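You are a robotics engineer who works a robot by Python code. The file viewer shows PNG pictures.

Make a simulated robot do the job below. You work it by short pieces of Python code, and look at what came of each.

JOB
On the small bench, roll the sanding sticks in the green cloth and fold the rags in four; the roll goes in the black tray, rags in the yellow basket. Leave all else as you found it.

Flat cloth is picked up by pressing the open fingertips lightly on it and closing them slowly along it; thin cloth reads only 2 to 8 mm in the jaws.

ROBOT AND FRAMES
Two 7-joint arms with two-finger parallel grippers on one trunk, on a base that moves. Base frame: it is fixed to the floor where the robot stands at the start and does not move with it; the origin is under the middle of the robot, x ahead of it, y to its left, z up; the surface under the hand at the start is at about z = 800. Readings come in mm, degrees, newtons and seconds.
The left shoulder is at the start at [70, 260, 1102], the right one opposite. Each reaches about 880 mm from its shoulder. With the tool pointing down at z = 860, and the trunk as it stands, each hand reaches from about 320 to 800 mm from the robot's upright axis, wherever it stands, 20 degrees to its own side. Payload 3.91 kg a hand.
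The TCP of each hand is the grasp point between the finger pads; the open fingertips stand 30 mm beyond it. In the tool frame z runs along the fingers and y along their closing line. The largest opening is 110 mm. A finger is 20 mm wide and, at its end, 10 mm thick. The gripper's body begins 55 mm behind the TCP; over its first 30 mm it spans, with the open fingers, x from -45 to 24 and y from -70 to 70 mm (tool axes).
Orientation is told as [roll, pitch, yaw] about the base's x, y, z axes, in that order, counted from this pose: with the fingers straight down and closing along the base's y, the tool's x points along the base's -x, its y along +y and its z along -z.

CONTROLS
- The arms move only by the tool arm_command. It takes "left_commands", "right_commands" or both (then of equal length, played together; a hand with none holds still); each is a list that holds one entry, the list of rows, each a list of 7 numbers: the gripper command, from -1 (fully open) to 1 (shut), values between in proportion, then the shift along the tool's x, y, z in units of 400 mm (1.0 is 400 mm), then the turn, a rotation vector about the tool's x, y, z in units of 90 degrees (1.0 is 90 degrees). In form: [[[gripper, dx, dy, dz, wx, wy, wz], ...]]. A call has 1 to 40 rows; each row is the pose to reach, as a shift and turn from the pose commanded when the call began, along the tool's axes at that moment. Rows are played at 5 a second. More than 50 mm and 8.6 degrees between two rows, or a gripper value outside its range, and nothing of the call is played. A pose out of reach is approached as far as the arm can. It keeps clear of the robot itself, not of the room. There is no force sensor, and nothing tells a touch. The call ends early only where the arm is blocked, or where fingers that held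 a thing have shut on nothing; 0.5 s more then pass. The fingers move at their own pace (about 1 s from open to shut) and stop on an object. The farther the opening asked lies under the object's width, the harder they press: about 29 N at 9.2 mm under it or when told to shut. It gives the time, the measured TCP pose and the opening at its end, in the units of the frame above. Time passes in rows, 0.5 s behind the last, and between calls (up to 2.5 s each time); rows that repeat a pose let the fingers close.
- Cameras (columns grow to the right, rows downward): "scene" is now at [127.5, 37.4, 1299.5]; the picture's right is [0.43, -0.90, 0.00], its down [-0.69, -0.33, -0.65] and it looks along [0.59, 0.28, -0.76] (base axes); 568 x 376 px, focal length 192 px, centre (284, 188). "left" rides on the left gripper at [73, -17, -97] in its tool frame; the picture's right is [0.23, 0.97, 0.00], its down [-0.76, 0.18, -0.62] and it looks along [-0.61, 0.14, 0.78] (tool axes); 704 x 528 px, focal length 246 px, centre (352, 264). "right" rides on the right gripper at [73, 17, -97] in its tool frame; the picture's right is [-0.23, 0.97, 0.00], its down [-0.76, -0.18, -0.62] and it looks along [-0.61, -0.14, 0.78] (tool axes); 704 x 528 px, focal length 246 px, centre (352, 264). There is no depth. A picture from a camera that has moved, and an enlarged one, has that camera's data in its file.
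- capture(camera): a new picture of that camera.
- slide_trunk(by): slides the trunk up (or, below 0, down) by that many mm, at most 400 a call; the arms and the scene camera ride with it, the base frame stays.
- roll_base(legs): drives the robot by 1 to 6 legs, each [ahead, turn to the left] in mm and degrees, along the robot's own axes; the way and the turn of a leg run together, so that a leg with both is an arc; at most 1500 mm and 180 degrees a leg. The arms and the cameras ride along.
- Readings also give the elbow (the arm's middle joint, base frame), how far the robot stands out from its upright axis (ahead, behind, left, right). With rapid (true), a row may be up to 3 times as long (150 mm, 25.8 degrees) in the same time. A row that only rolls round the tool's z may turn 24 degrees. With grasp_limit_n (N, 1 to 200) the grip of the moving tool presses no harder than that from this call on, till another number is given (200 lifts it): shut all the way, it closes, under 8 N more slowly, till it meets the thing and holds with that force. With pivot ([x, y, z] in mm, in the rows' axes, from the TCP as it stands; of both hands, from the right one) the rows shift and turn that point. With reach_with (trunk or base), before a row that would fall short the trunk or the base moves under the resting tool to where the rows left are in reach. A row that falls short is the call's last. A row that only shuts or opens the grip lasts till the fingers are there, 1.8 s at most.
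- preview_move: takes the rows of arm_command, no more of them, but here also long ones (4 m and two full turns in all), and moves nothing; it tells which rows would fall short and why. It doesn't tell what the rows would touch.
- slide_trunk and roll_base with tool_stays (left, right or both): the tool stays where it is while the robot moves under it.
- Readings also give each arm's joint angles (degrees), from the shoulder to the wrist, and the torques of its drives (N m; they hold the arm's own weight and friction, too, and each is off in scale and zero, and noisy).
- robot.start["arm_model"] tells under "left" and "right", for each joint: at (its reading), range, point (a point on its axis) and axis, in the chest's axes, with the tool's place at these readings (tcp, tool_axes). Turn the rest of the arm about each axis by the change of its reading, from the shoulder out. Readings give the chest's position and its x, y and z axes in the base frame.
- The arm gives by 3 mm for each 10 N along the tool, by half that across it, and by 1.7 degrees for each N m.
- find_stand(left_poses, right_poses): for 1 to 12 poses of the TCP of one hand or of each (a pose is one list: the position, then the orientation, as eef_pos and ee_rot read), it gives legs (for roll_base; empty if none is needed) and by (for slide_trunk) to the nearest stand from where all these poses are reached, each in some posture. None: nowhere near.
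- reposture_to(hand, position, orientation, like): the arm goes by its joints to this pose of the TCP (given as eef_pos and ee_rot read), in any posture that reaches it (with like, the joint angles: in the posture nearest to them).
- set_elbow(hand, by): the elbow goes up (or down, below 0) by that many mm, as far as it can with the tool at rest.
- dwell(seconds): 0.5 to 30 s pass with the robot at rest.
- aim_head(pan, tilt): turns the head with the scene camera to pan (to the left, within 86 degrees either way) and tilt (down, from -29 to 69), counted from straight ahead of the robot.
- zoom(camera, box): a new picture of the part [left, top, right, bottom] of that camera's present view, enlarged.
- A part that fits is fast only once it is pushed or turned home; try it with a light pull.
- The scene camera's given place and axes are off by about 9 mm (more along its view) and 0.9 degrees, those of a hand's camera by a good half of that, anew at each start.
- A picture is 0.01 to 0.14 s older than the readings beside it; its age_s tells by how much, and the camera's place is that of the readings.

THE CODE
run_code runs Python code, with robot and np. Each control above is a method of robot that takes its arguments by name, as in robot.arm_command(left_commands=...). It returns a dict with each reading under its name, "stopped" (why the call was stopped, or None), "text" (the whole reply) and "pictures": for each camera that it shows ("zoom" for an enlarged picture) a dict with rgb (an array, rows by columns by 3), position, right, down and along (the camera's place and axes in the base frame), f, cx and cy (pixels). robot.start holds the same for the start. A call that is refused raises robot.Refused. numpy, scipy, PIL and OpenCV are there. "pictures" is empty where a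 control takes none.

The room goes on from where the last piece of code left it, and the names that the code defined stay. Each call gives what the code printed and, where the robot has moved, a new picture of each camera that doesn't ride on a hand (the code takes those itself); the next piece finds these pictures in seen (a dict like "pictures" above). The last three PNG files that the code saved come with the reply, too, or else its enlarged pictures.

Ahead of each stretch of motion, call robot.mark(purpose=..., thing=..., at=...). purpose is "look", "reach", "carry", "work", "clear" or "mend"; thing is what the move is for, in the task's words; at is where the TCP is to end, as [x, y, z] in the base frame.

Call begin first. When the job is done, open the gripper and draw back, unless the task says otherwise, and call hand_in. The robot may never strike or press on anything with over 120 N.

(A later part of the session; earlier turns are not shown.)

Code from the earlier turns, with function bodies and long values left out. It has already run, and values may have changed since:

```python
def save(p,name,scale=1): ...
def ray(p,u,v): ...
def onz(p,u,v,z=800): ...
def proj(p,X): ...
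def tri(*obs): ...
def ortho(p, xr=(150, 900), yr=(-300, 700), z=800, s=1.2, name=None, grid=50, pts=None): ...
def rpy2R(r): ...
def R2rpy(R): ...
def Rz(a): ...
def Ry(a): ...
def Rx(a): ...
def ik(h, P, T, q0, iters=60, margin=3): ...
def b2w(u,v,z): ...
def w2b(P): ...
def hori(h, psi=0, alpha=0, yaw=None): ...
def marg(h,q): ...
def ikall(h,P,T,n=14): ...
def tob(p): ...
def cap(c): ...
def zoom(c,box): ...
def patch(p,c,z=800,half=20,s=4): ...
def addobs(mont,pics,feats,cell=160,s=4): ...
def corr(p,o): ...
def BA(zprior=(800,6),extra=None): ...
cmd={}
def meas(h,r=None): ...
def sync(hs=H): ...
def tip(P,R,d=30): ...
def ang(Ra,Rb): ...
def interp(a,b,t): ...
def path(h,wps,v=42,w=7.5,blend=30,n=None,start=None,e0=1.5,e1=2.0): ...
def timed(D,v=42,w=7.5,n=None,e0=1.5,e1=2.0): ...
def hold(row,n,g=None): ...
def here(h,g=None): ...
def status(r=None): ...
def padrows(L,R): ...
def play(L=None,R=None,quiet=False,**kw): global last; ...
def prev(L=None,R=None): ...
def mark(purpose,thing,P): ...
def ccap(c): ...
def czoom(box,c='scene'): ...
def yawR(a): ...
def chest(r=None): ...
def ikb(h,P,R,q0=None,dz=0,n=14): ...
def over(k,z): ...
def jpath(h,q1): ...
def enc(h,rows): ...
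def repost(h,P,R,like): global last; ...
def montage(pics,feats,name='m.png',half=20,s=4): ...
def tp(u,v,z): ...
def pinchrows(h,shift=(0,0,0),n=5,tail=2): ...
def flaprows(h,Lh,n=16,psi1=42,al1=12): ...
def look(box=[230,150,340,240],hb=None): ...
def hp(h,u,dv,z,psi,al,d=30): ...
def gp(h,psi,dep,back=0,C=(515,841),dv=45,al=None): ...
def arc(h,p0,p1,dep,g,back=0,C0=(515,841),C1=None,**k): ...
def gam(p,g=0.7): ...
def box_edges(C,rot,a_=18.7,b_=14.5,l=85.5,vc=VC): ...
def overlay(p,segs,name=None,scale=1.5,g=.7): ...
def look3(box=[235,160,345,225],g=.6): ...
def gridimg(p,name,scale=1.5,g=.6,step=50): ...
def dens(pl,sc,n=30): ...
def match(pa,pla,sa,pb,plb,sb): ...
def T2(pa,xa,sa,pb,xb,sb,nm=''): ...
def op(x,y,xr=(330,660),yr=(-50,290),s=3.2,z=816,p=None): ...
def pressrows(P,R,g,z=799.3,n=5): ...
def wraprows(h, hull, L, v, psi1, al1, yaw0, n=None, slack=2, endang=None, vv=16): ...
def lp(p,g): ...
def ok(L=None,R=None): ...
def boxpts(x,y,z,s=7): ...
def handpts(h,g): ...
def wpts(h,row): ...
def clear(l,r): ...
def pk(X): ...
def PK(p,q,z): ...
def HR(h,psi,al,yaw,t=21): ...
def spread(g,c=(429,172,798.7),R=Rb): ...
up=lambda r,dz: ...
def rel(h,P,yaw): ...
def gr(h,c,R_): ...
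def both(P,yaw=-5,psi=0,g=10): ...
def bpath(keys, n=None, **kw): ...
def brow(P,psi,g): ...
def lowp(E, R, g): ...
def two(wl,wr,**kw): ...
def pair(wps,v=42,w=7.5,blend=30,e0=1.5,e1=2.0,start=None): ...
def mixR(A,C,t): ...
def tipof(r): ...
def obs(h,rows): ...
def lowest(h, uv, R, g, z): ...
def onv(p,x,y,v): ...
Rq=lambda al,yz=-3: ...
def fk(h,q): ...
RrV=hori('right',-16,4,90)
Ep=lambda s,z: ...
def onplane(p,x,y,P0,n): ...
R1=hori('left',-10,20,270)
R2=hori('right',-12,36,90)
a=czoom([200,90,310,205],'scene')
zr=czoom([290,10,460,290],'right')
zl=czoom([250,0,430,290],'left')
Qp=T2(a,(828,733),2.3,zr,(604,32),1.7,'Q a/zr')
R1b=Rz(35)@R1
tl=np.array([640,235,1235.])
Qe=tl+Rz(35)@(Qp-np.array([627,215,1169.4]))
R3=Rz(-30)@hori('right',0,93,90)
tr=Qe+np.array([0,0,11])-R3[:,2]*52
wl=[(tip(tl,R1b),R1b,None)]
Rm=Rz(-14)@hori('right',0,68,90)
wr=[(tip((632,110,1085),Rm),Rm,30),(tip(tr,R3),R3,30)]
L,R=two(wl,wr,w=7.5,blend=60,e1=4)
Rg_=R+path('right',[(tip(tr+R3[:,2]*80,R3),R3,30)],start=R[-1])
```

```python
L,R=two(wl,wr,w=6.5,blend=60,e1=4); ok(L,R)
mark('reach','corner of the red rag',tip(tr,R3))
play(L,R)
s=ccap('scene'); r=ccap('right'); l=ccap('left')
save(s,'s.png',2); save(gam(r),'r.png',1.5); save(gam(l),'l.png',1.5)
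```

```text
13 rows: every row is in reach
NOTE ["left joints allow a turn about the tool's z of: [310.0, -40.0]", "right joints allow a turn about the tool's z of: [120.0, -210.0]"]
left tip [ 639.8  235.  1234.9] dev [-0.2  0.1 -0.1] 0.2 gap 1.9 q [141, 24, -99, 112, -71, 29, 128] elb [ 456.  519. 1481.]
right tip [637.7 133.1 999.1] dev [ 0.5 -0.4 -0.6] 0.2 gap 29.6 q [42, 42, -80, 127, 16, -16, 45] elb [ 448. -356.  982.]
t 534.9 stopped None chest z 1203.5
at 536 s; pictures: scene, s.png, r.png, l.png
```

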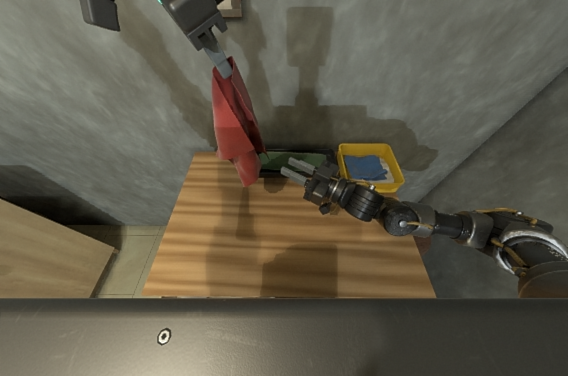

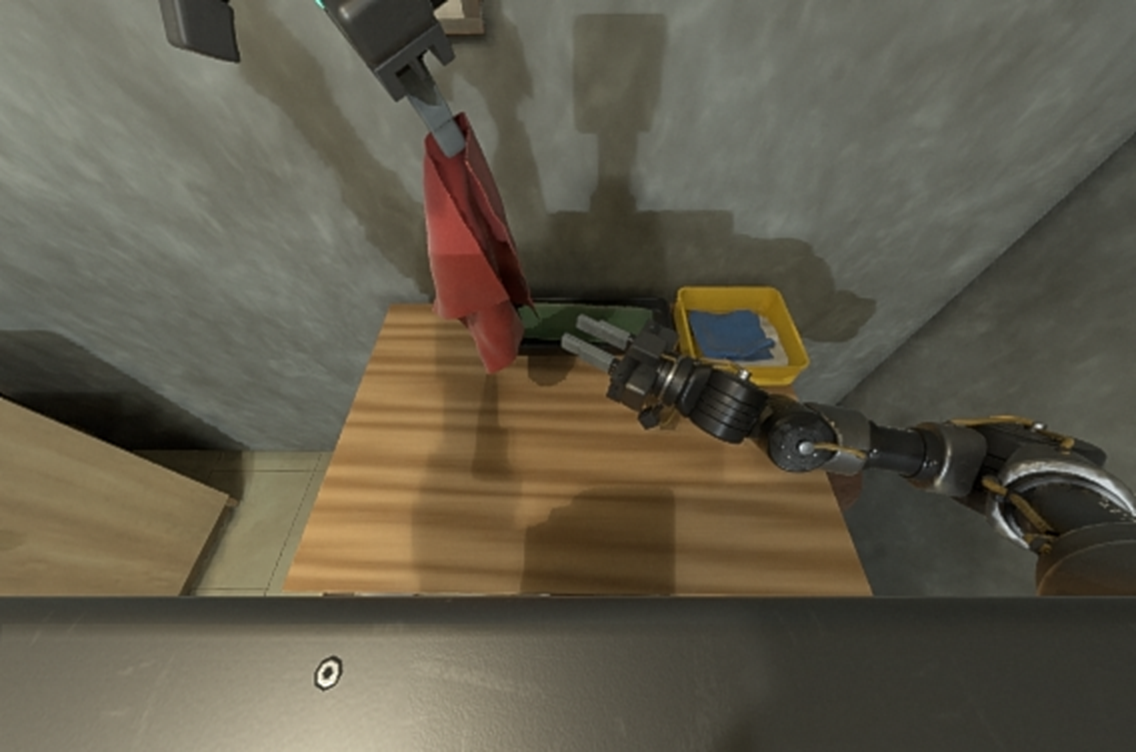

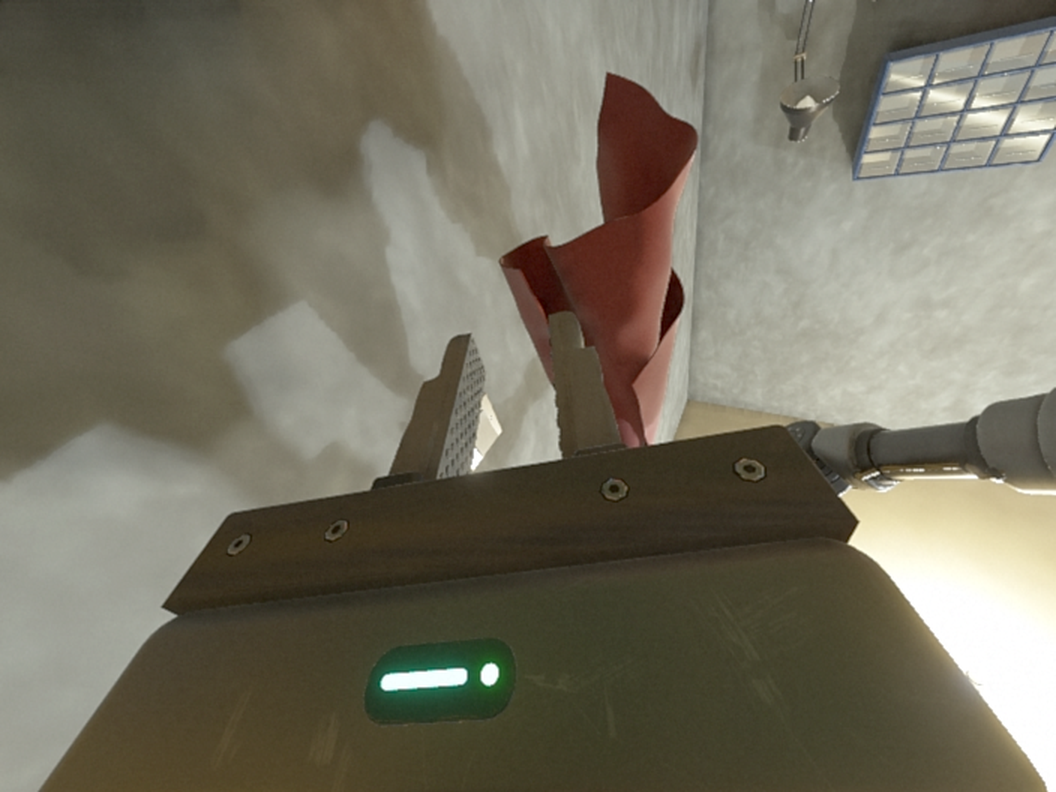

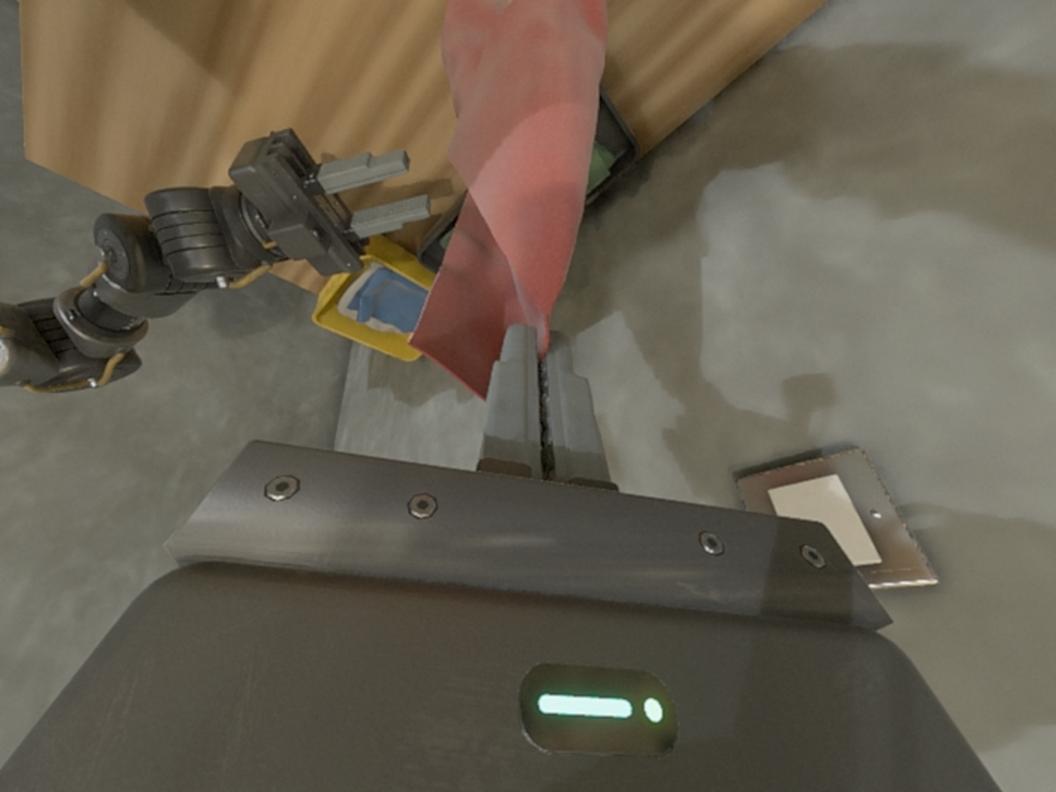

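```python
a=czoom([205,70,315,205],'scene'); zr=czoom([250,110,450,290],'right')
save(gam(a),'a.png',2.3); save(gam(zr,0.55),'zr.png',1.7)
```

```text
at 536 s; pictures: a.png, zr.png
```

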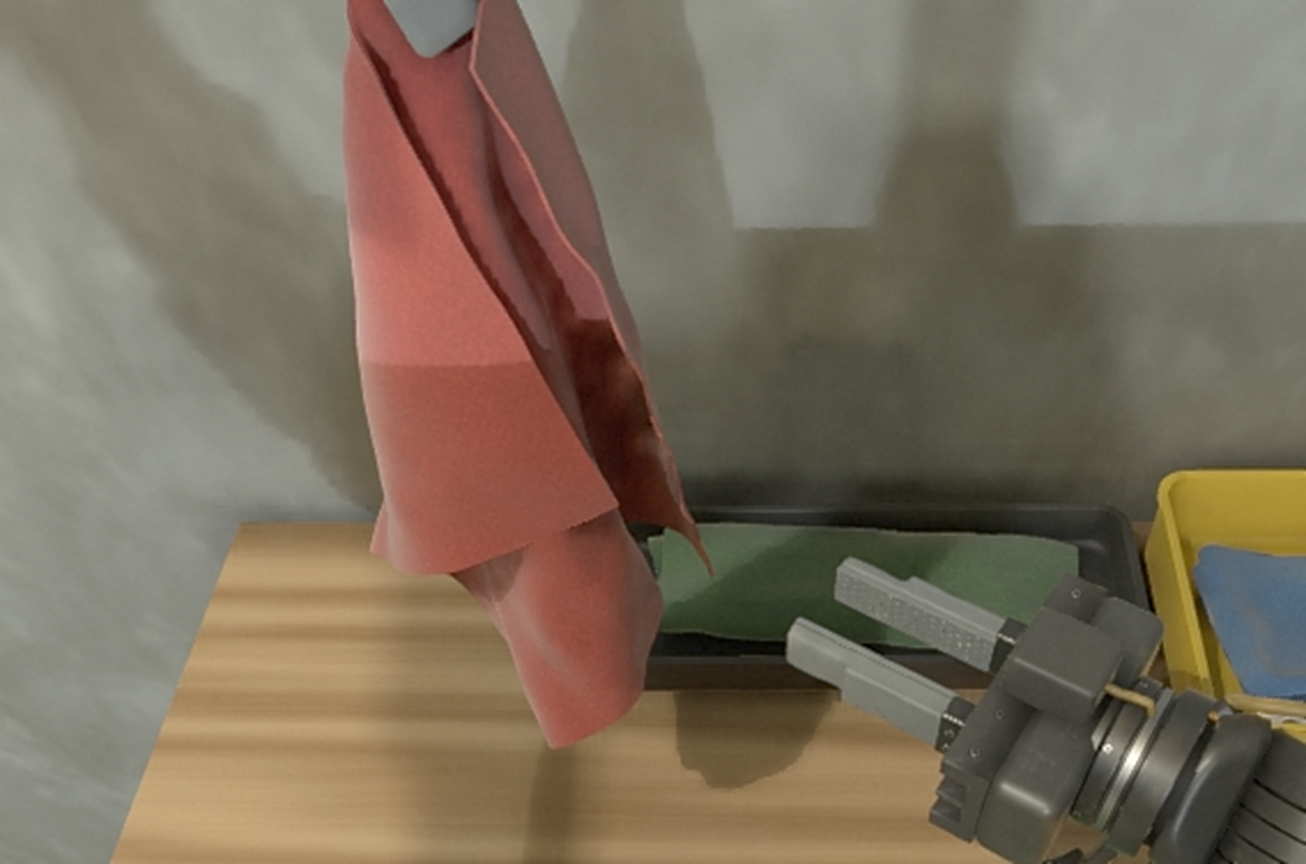

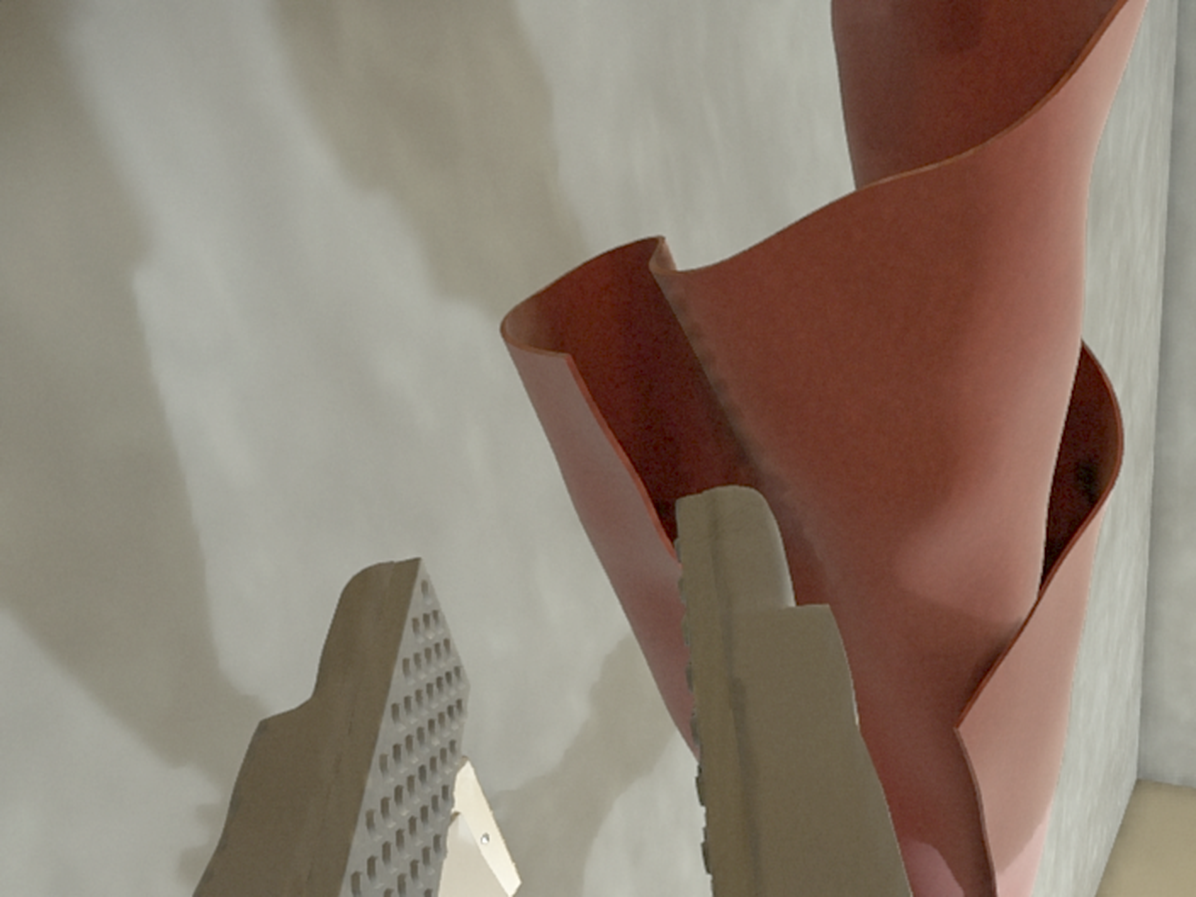

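```python
Qp=T2(a,(712,574),2.3,zr,(569,355),1.7,'Q')
T2(a,(617,507),2.3,zr,(958,730),1.7,'R')
print('PQ')
E1=match(a,[(712,574),(697,535),(684,495),(668,450)],2.3,zr,[(569,355),(590,400),(625,455),(655,520),(680,570)],1.7)
print('bottom')
E2=match(a,[(712,574),(700,552),(685,536),(665,526)],2.3,zr,[(569,355),(535,350),(510,342),(502,328),(515,305),(560,275),(610,250),(660,237)],1.7)
PR,RR=meas('right');tR=PR+RR[:,2]*30
print('tool', (RR.T@(Qp-tR)).round(1)); print(((E1-tR)@RR).round(1)); print(((E2-tR)@RR).round(1))
```

```text
Q [663.6 181.2 992.7] 0.4
R [ 615.5  206.1 1080. ] 0.4
PQ
(np.float64(712.0), np.float64(574.0)) [662.4 180.8 994.4] 0.0 (575, 368)
(np.float64(696.9999999999999), np.float64(535.0)) [ 657.4  184.7 1023.4] 0.1 (655, 520)
(np.float64(684.0), np.float64(495.0)) [ 661.3  190.6 1040.1] 4.7 (680, 570)
(np.float64(668.0), np.float64(450.0)) [ 671.5  199.7 1051.1] 12.8 (680, 570)
bottom
(np.float64(712.0), np.float64(574.0)) [664.5 181.1 992.2] 0.0 (561, 354)
(np.float64(700.0), np.float64(552.0)) [676.3 187.  993.8] 0.0 (522, 346)
(np.float64(685.0), np.float64(536.0)) [684.7 194.2 995.3] 0.0 (506, 335)
(np.float64(665.0000000000001), np.float64(526.0)) [ 683.8  202.5 1002.4] 0.0 (546, 352)
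tool [ 9.2  1.6 54.2]
[[  7.5   2.5  53.3]
 [-21.5   8.8  55.7]
 [-37.7   8.5  63.6]
 [-48.1   4.3  77.2]]
[[  9.8   0.8  54.5]
 [  8.7  -6.4  65.7]
 [  7.8 -10.1  76.2]
 [  1.   -5.1  83.2]]
at 536 s; pictures: none, as the robot has not moved
```

```python
Pc=cmd['right'][0]+R3@np.array([-2.5,-1.5,73.5])
R=path('right',[(Pc,R3,30)],v=24,e0=1.5,e1=2)
R=R+[(Pc,R3,0)]*3
ok(None,R)
mark('reach','corner of the red rag',Pc)
play(None,R)
a=czoom([205,70,315,205],'scene'); zr=czoom([250,110,450,290],'right')
save(gam(a),'a.png',2.3); save(gam(zr,0.55),'zr.png',1.7)
```

```text
8 rows: every row is in reach
NOTE ["right joints allow a turn about the tool's z of: [130.0, -220.0]"]
left tip [ 639.6  234.8 1235. ] dev [-0.4 -0.1  0. ] 0.2 gap 1.9 q [141, 24, -99, 112, -71, 29, 128] elb [ 456.  519. 1481.]
right tip [ 675.3  195.9 1005.9] dev [ 0.2 -0.3 -0. ] 0.3 gap 1.9 q [46, 31, -79, 118, 13, -19, 48] elb [ 490. -294.  972.]
t 538.5 stopped None chest z 1203.5
at 539 s; pictures: scene, a.png, zr.png
```

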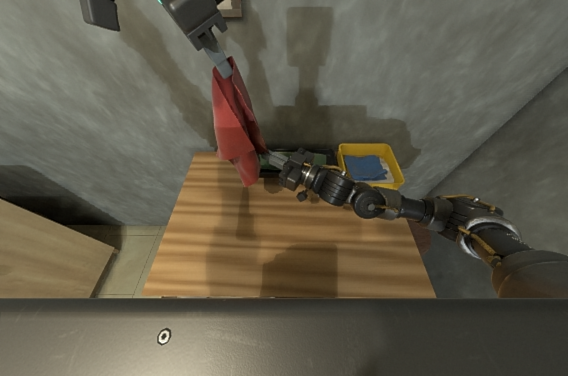

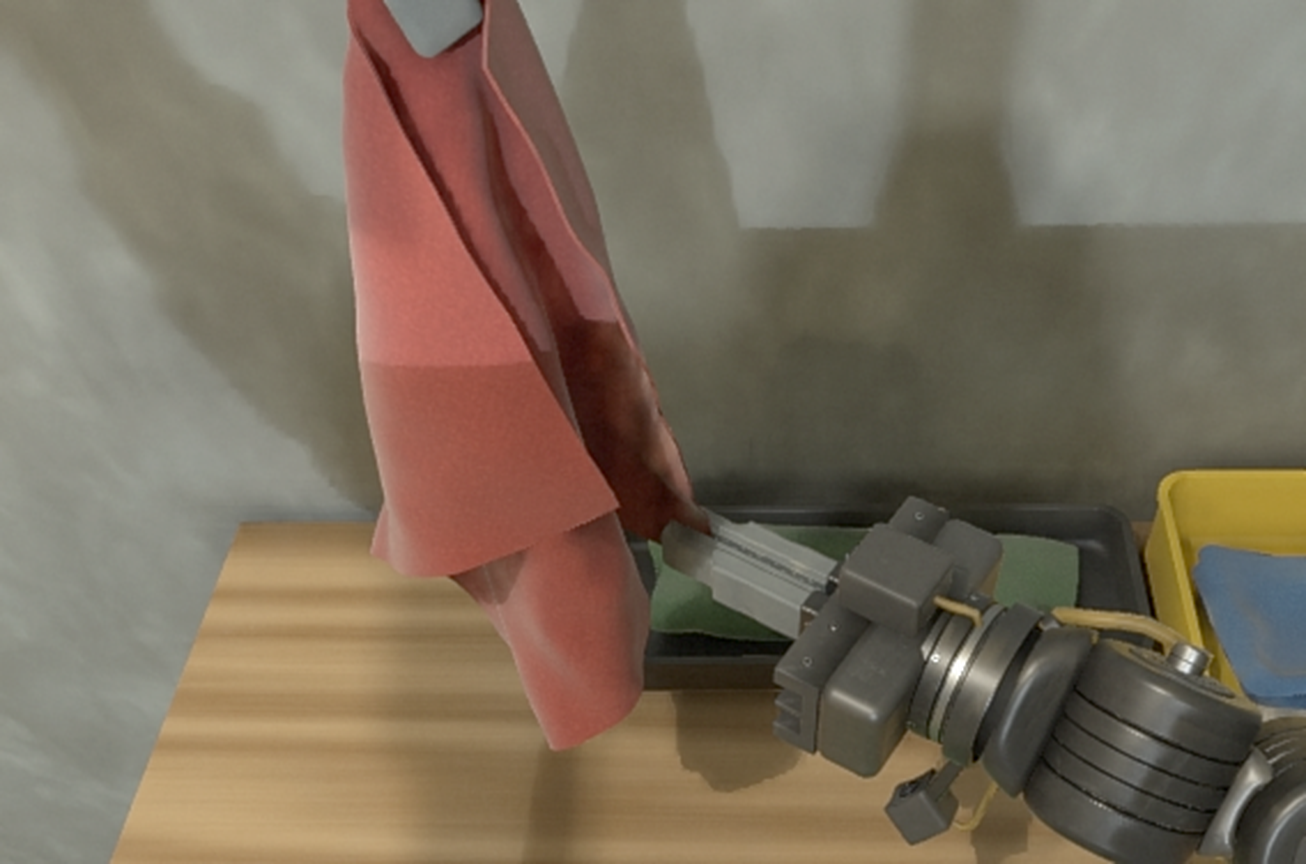

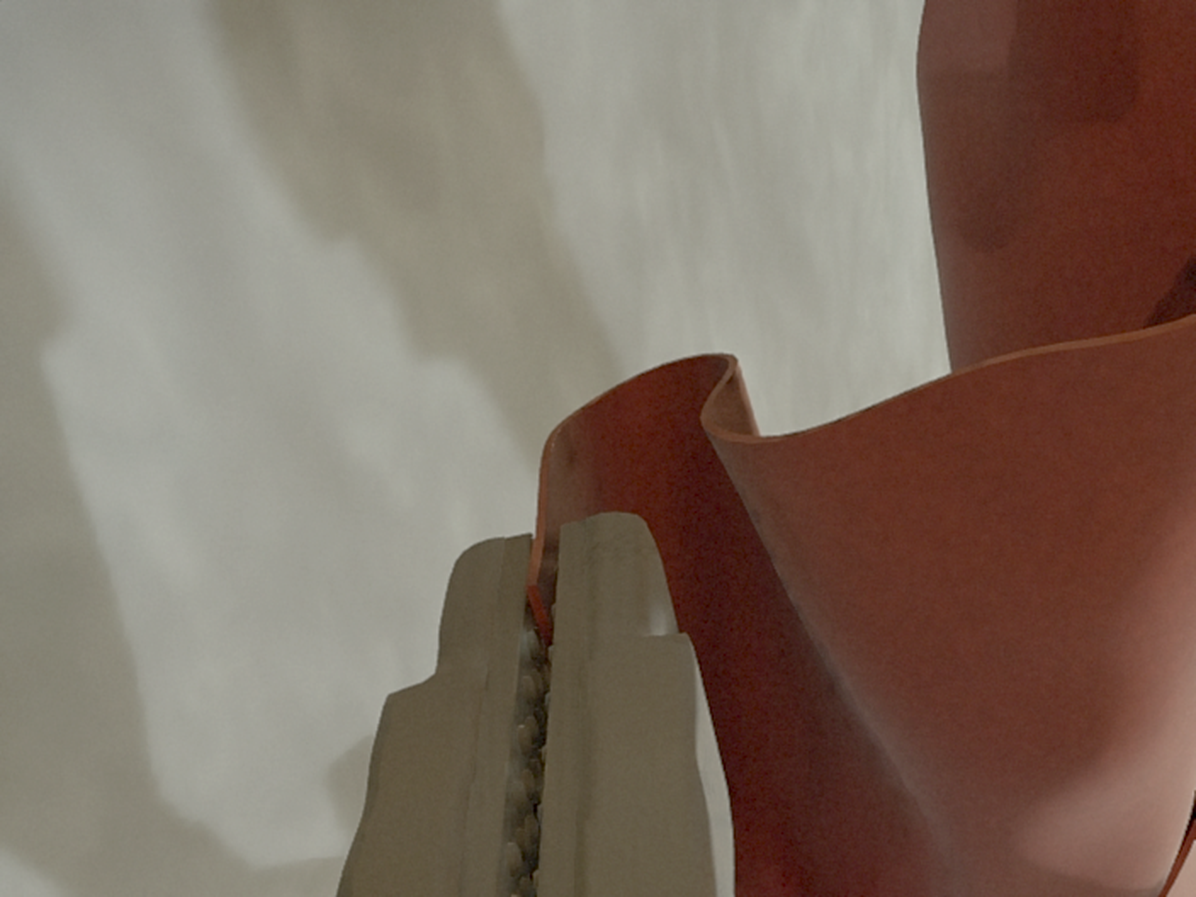

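```python
RLh=hori('left',0,86,270)
RLm=mixR(R1b,RLh,0.5); RRm=Rz(-8)@hori('right',-4,50,90)
RL2=hori('left',0,80,270)
wps=[((636,268,1135),RLm,(650,80,1110),RRm),((630,232,1015),RL2,(625,115,1195),RrV)]
L,R=pair(wps,v=40,w=7.5,blend=70)
print([round(float(np.linalg.norm(tipof(x)-tipof(y)))) for x,y in zip(L,R)])
L2=[(L[-1][0],L[-1][1],22)]*1+path('left',[(tip((628,285,975),RLh),RLh,22)],v=30,start=(L[-1][0],L[-1][1],22))
LL=L+L2; 
ok(LL,R); print(min(clear(x,y) for x,y in zip(L,R)),obs('right',R),obs('left',LL))
```

```text
[226, 204, 184, 171, 165, 163, 163, 163, 164, 166, 170, 180, 195, 209, 215]
21 rows: every row is in reach
145.97800999972318 {'tray': 140.4, 'bench': 112.7, 'wall': 189.2, 'rwall': 484.3, 'bk_front': 141.3, 'bk_back': 260.8, 'bk_left': 141.3, 'bk_right': 225.3} {'tray': 159.3, 'bench': 87.7, 'wall': 193.0, 'rwall': 870.2, 'bk_front': 339.2, 'bk_back': 403.7, 'bk_left': 339.2, 'bk_right': 522.8}
at 539 s; pictures: scene
```

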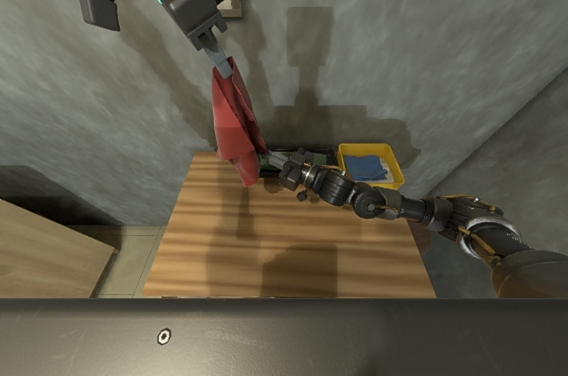

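```python
mark('work','red rag',R[-1][0])
play(L,R)
s=ccap('scene'); l=ccap('left'); a=czoom([205,90,315,225],'scene')
save(gam(a),'a.png',2.3); save(gam(l),'l.png',1.5)
```

```text
NOTE ["left joints allow a turn about the tool's z of: [240.0, -100.0]", "right joints allow a turn about the tool's z of: [70.0, -290.0]"]
left tip [ 630.2  231.3 1014.8] dev [ 0.2 -0.7 -0.2] 0.2 gap 1.9 q [78, 56, -101, 114, -4, 29, 68] elb [ 459.  690. 1149.]
right tip [ 625.6  113.7 1194.5] dev [ 0.8 -1.5 -0.5] 0.7 gap 1.9 q [140, 8, -100, 106, -70, 30, 104] elb [ 486. -148. 1490.]
t 542.6 stopped None chest z 1202.8
at 544 s; pictures: scene, a.png, l.png
```

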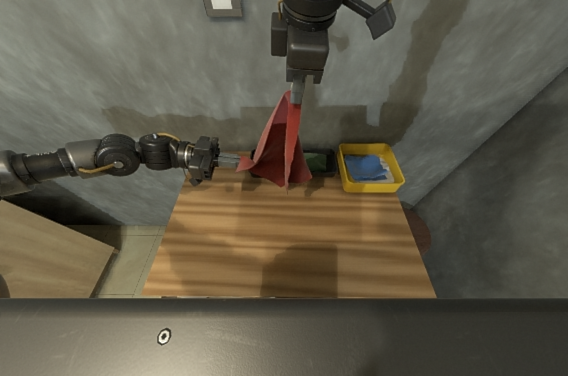

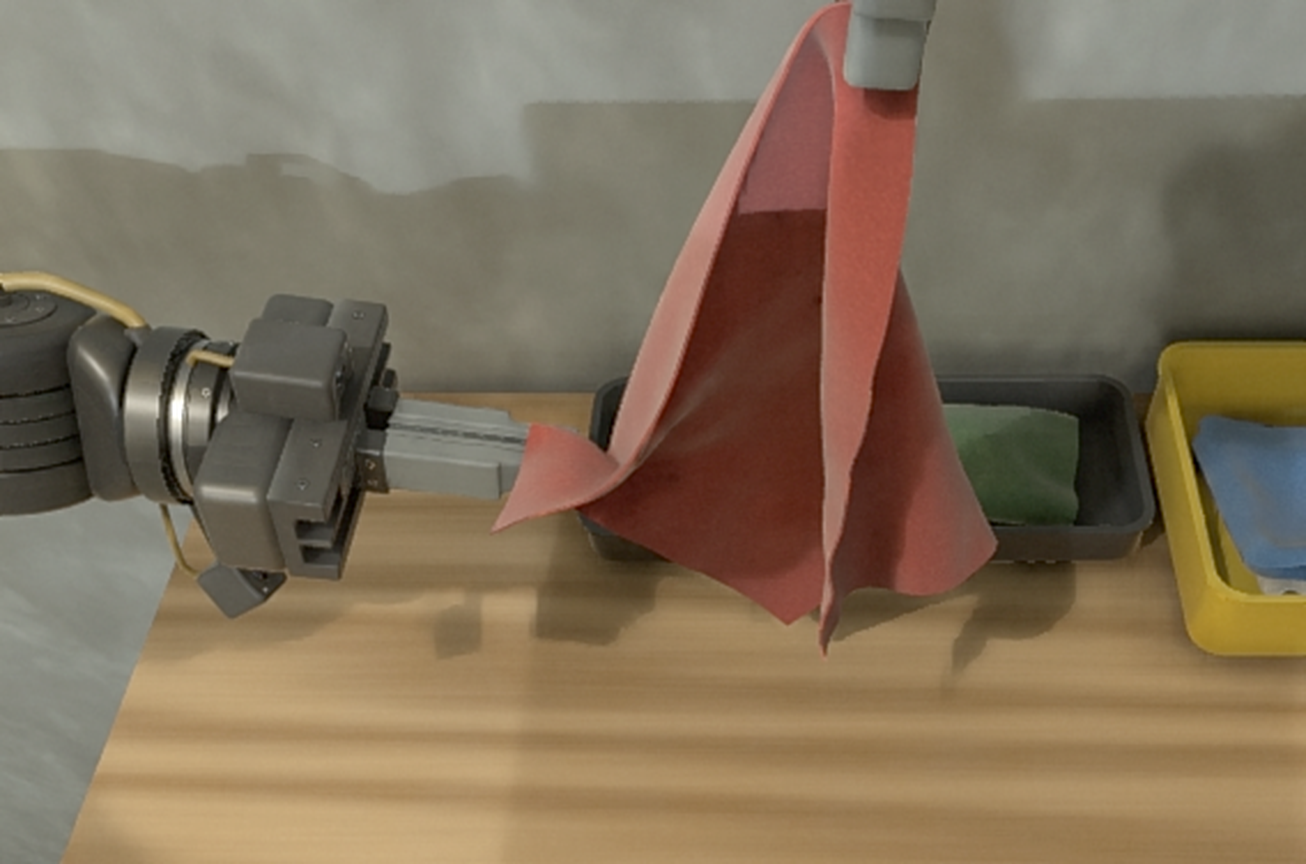

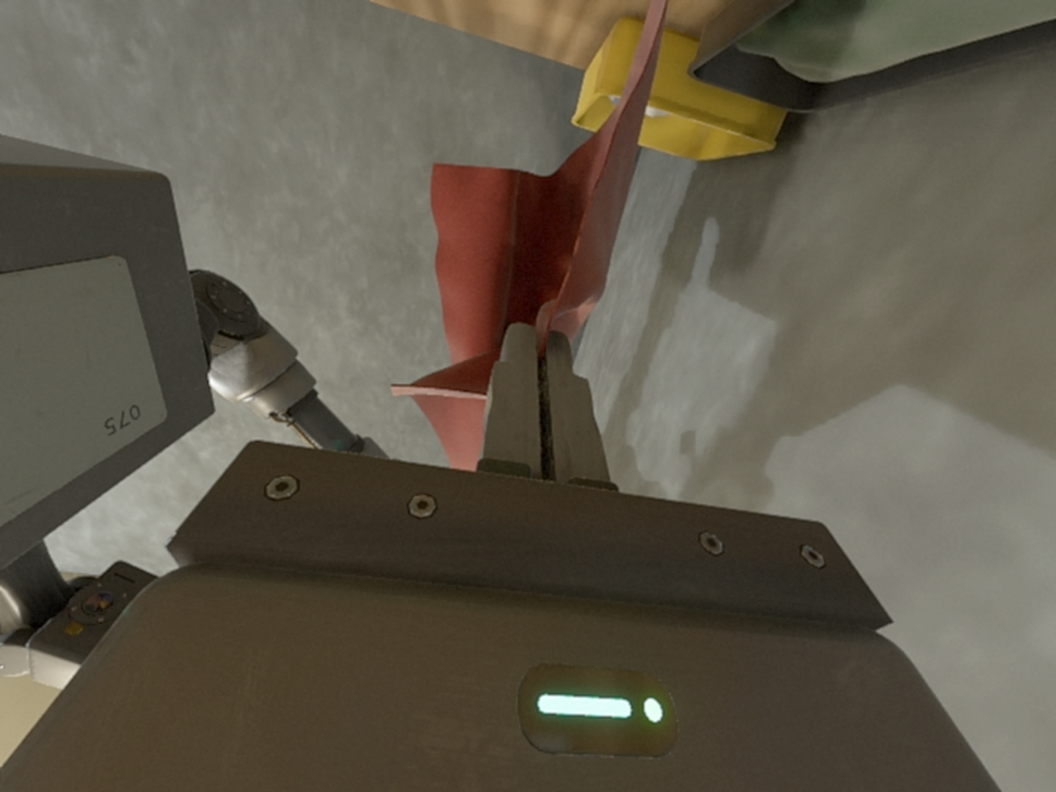

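```python
tl=np.array([622,270,968.])
L=[here('left',24)]+path('left',[(tip(tl,RLh),RLh,24)],v=22,start=here('left',24))
ok(L,None)
mark('clear','red rag',tip(tl,RLh))
play(L,None)
```

```text
6 rows: every row is in reach
NOTE ["left joints allow a turn about the tool's z of: [240.0, -110.0]"]
left tip [621.6 269.9 968. ] dev [-0.4 -0.1  0. ] 0.1 gap 23.8 q [70, 58, -104, 108, 4, 40, 61] elb [ 436.  699. 1120.]
right tip [ 625.5  114.  1194.4] dev [ 0.6 -1.3 -0.6] 0.7 gap 1.9 q [140, 8, -100, 107, -70, 30, 104] elb [ 487. -148. 1490.]
t 547.7 stopped None chest z 1203.5
at 548 s; pictures: scene
```

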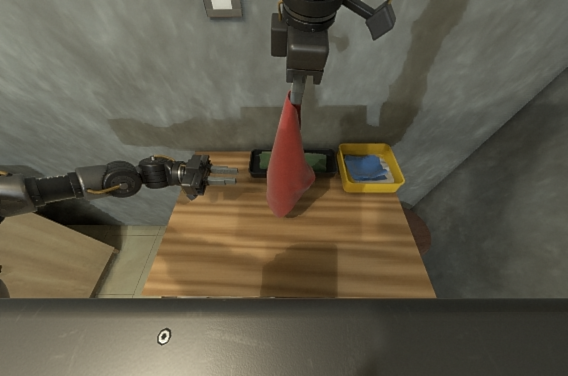

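```python
a=czoom([225,90,335,215],'scene'); zl=czoom([240,20,480,280],'left'); zr=czoom([260,80,460,280],'right')
save(gam(a),'a.png',2.3); save(gam(zl,0.6),'zl.png',1.6); save(gam(zr,0.6),'zr.png',1.5)
```

```text
at 550 s; pictures: a.png, zl.png, zr.png
```

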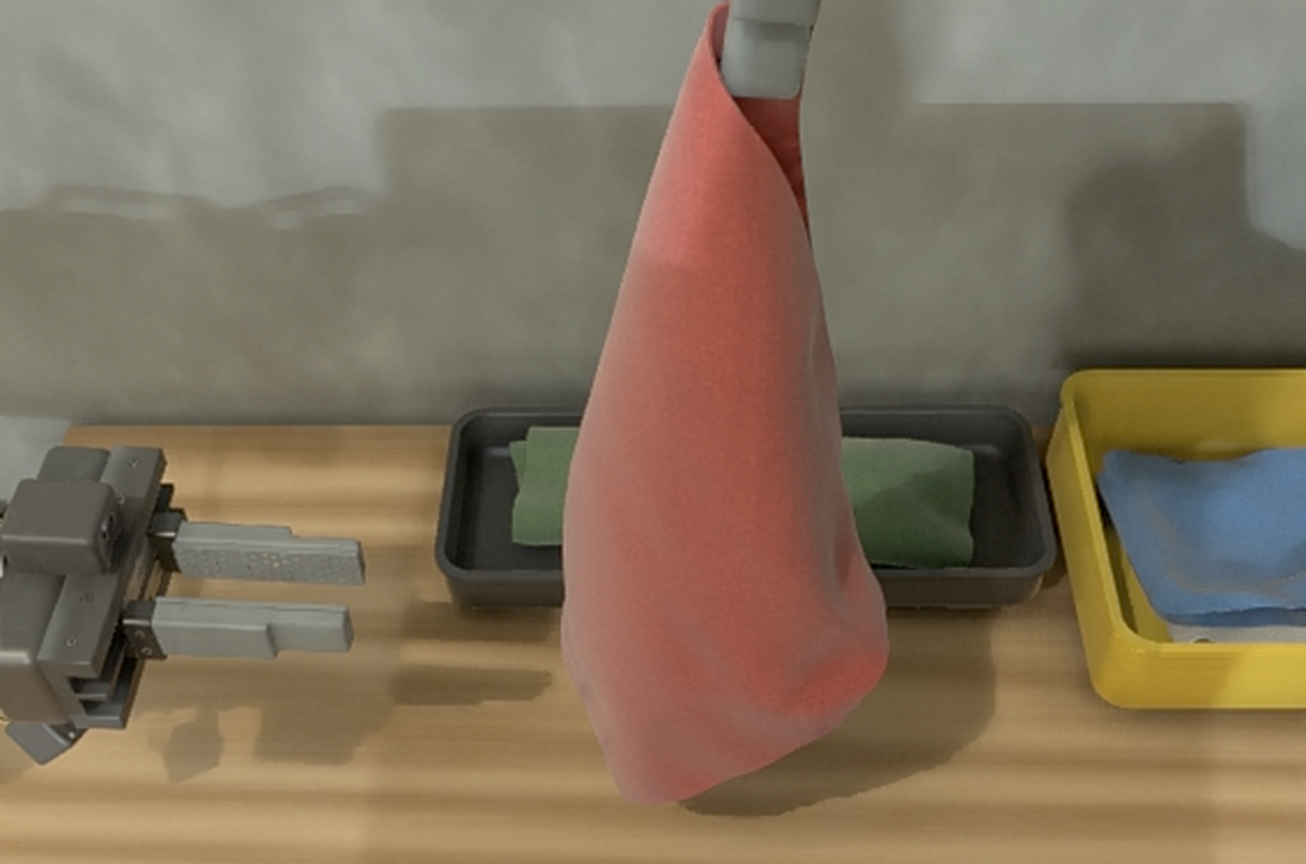

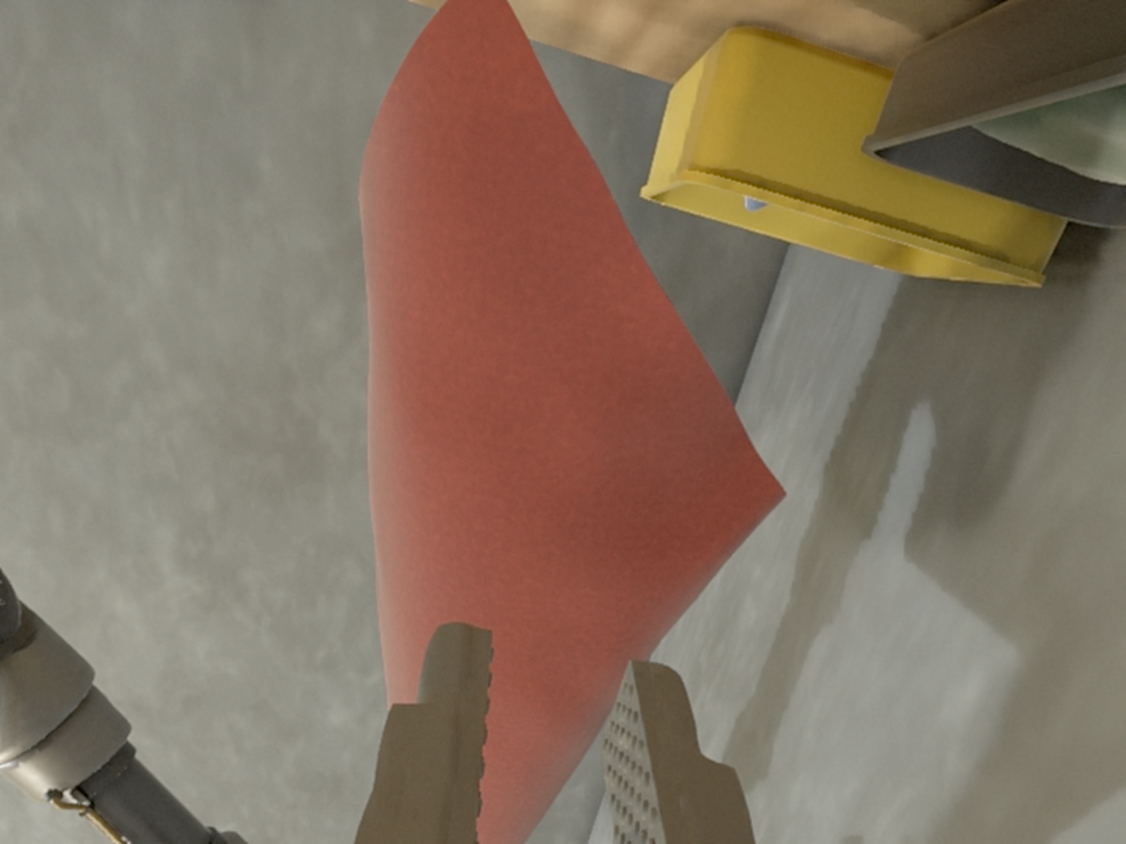

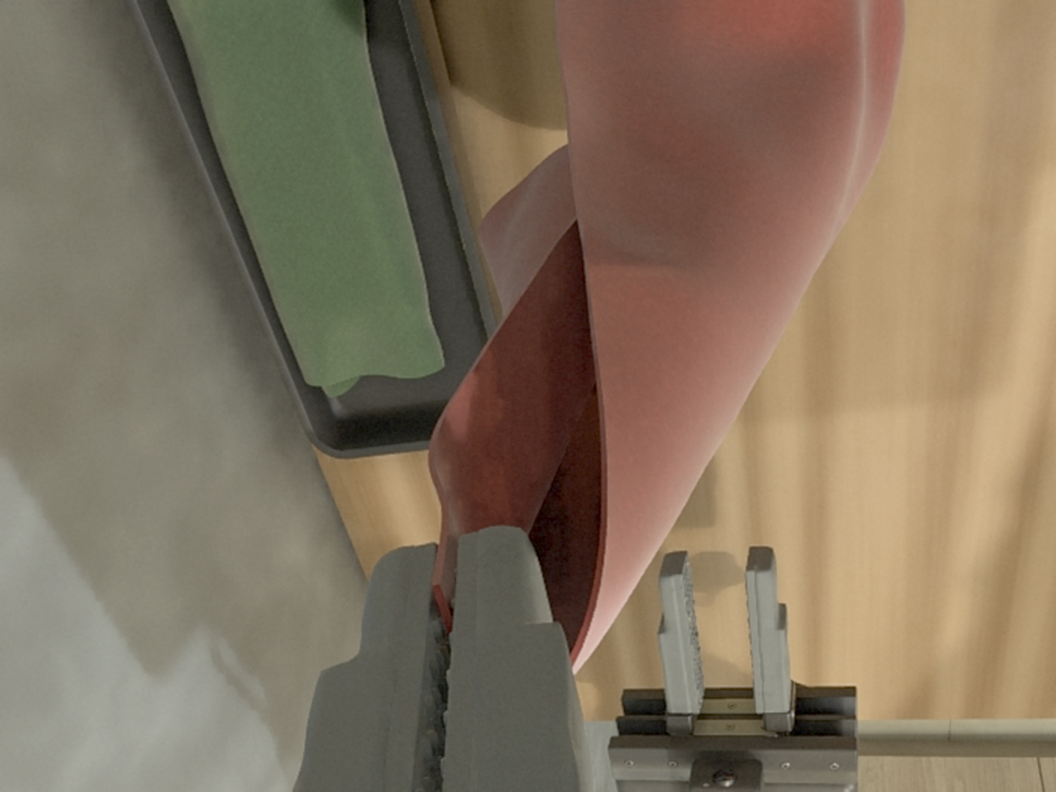

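```python
l=ccap('left'); r=ccap('right'); zr=czoom([260,0,480,200],'right')
save(gam(l,0.7),'l.png',1.5); save(gam(r,0.7),'r.png',1.5); save(gam(zr,0.6),'zr.png',1.5)
```

```text
at 554 s; pictures: l.png, r.png, zr.png
```

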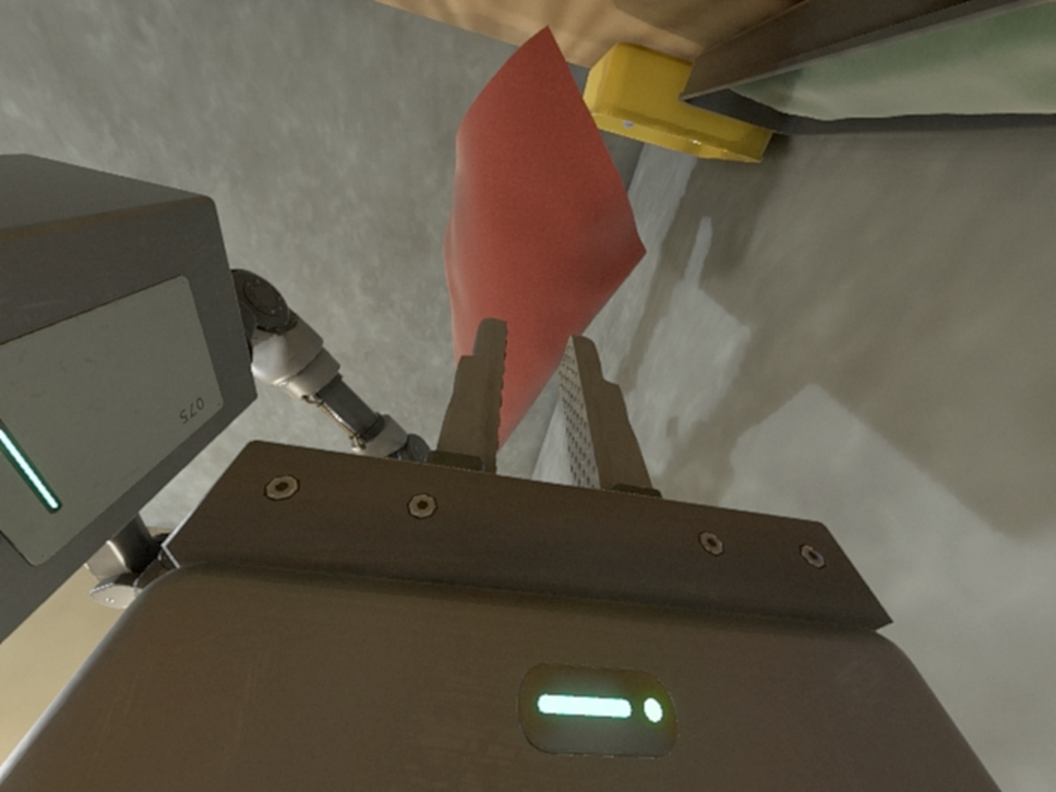

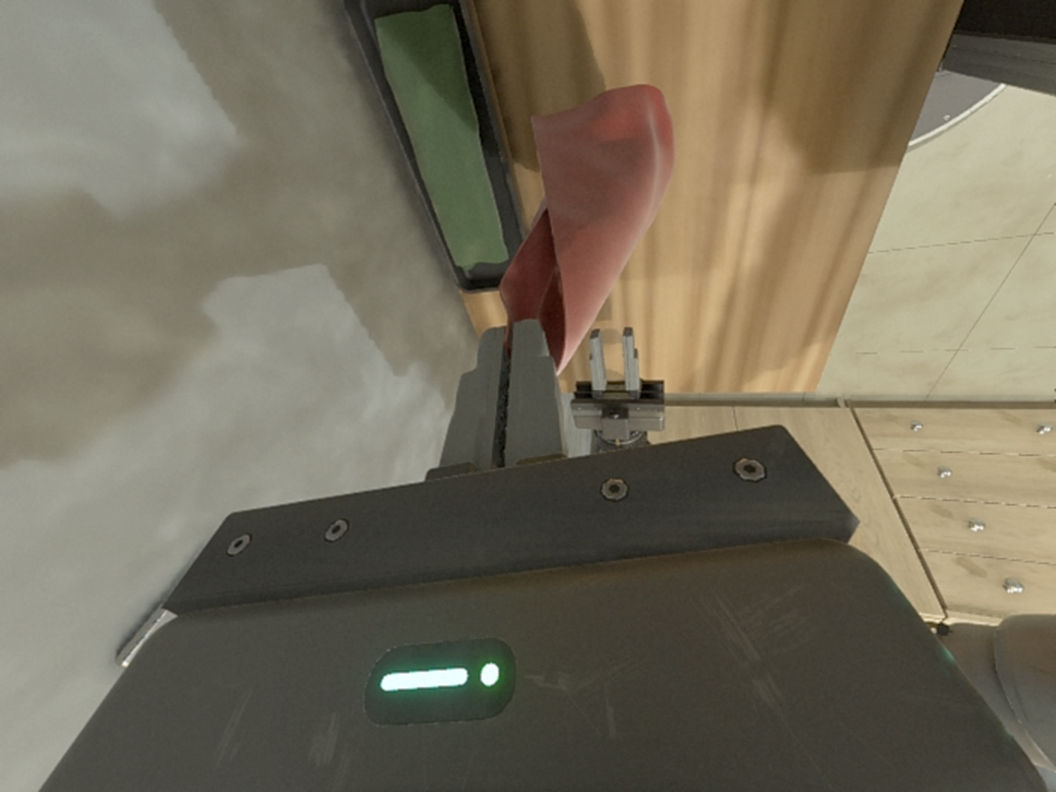

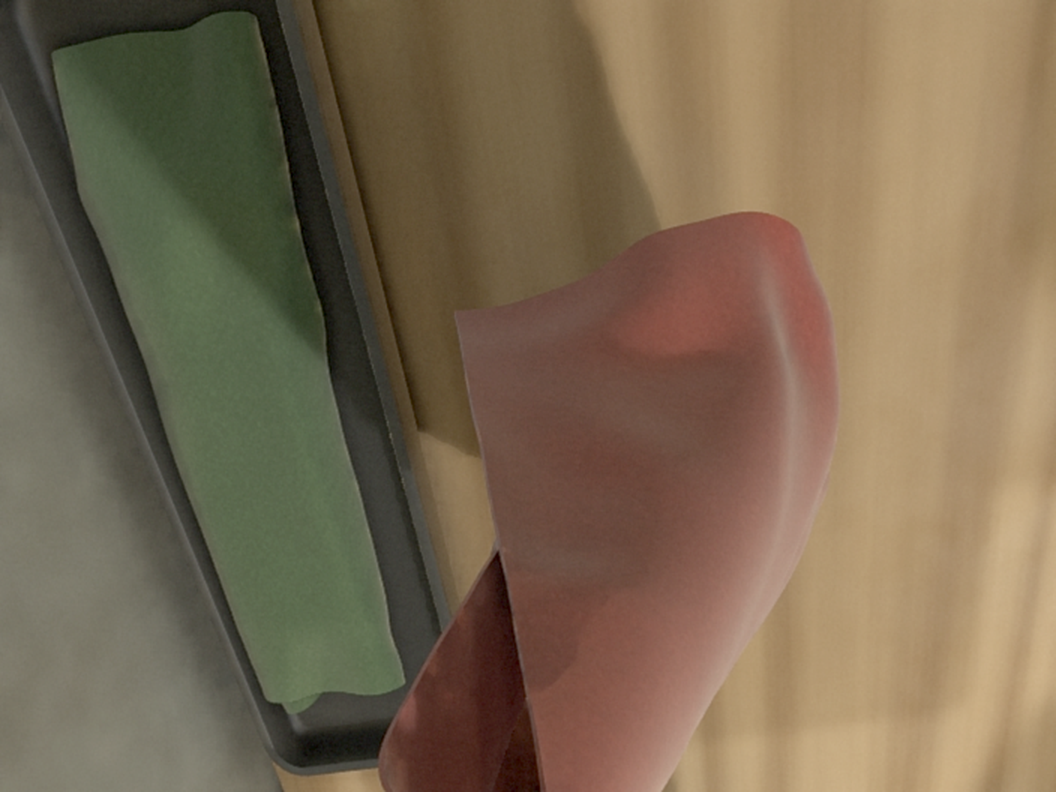

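```python
l=ccap('left'); r=ccap('right'); a=czoom([225,90,335,215],'scene')
T2(zr,(458,313),1.5,l,(645,252),1.5,'corner')
for z in (930,945,960,975): print(z,onz(zr,458/1.5,313/1.5,z).round())
save(gam(l,0.7),'l.png',1.5); save(gam(r,0.7),'r.png',1.5); save(gam(a),'a.png',2.3)
```

```text
corner [697.   79.1 945.4] 24.5
930 [678.  71. 930.]
945 [673.  69. 945.]
960 [669.  68. 960.]
975 [665.  66. 975.]
at 554 s; pictures: l.png, r.png, a.png
```

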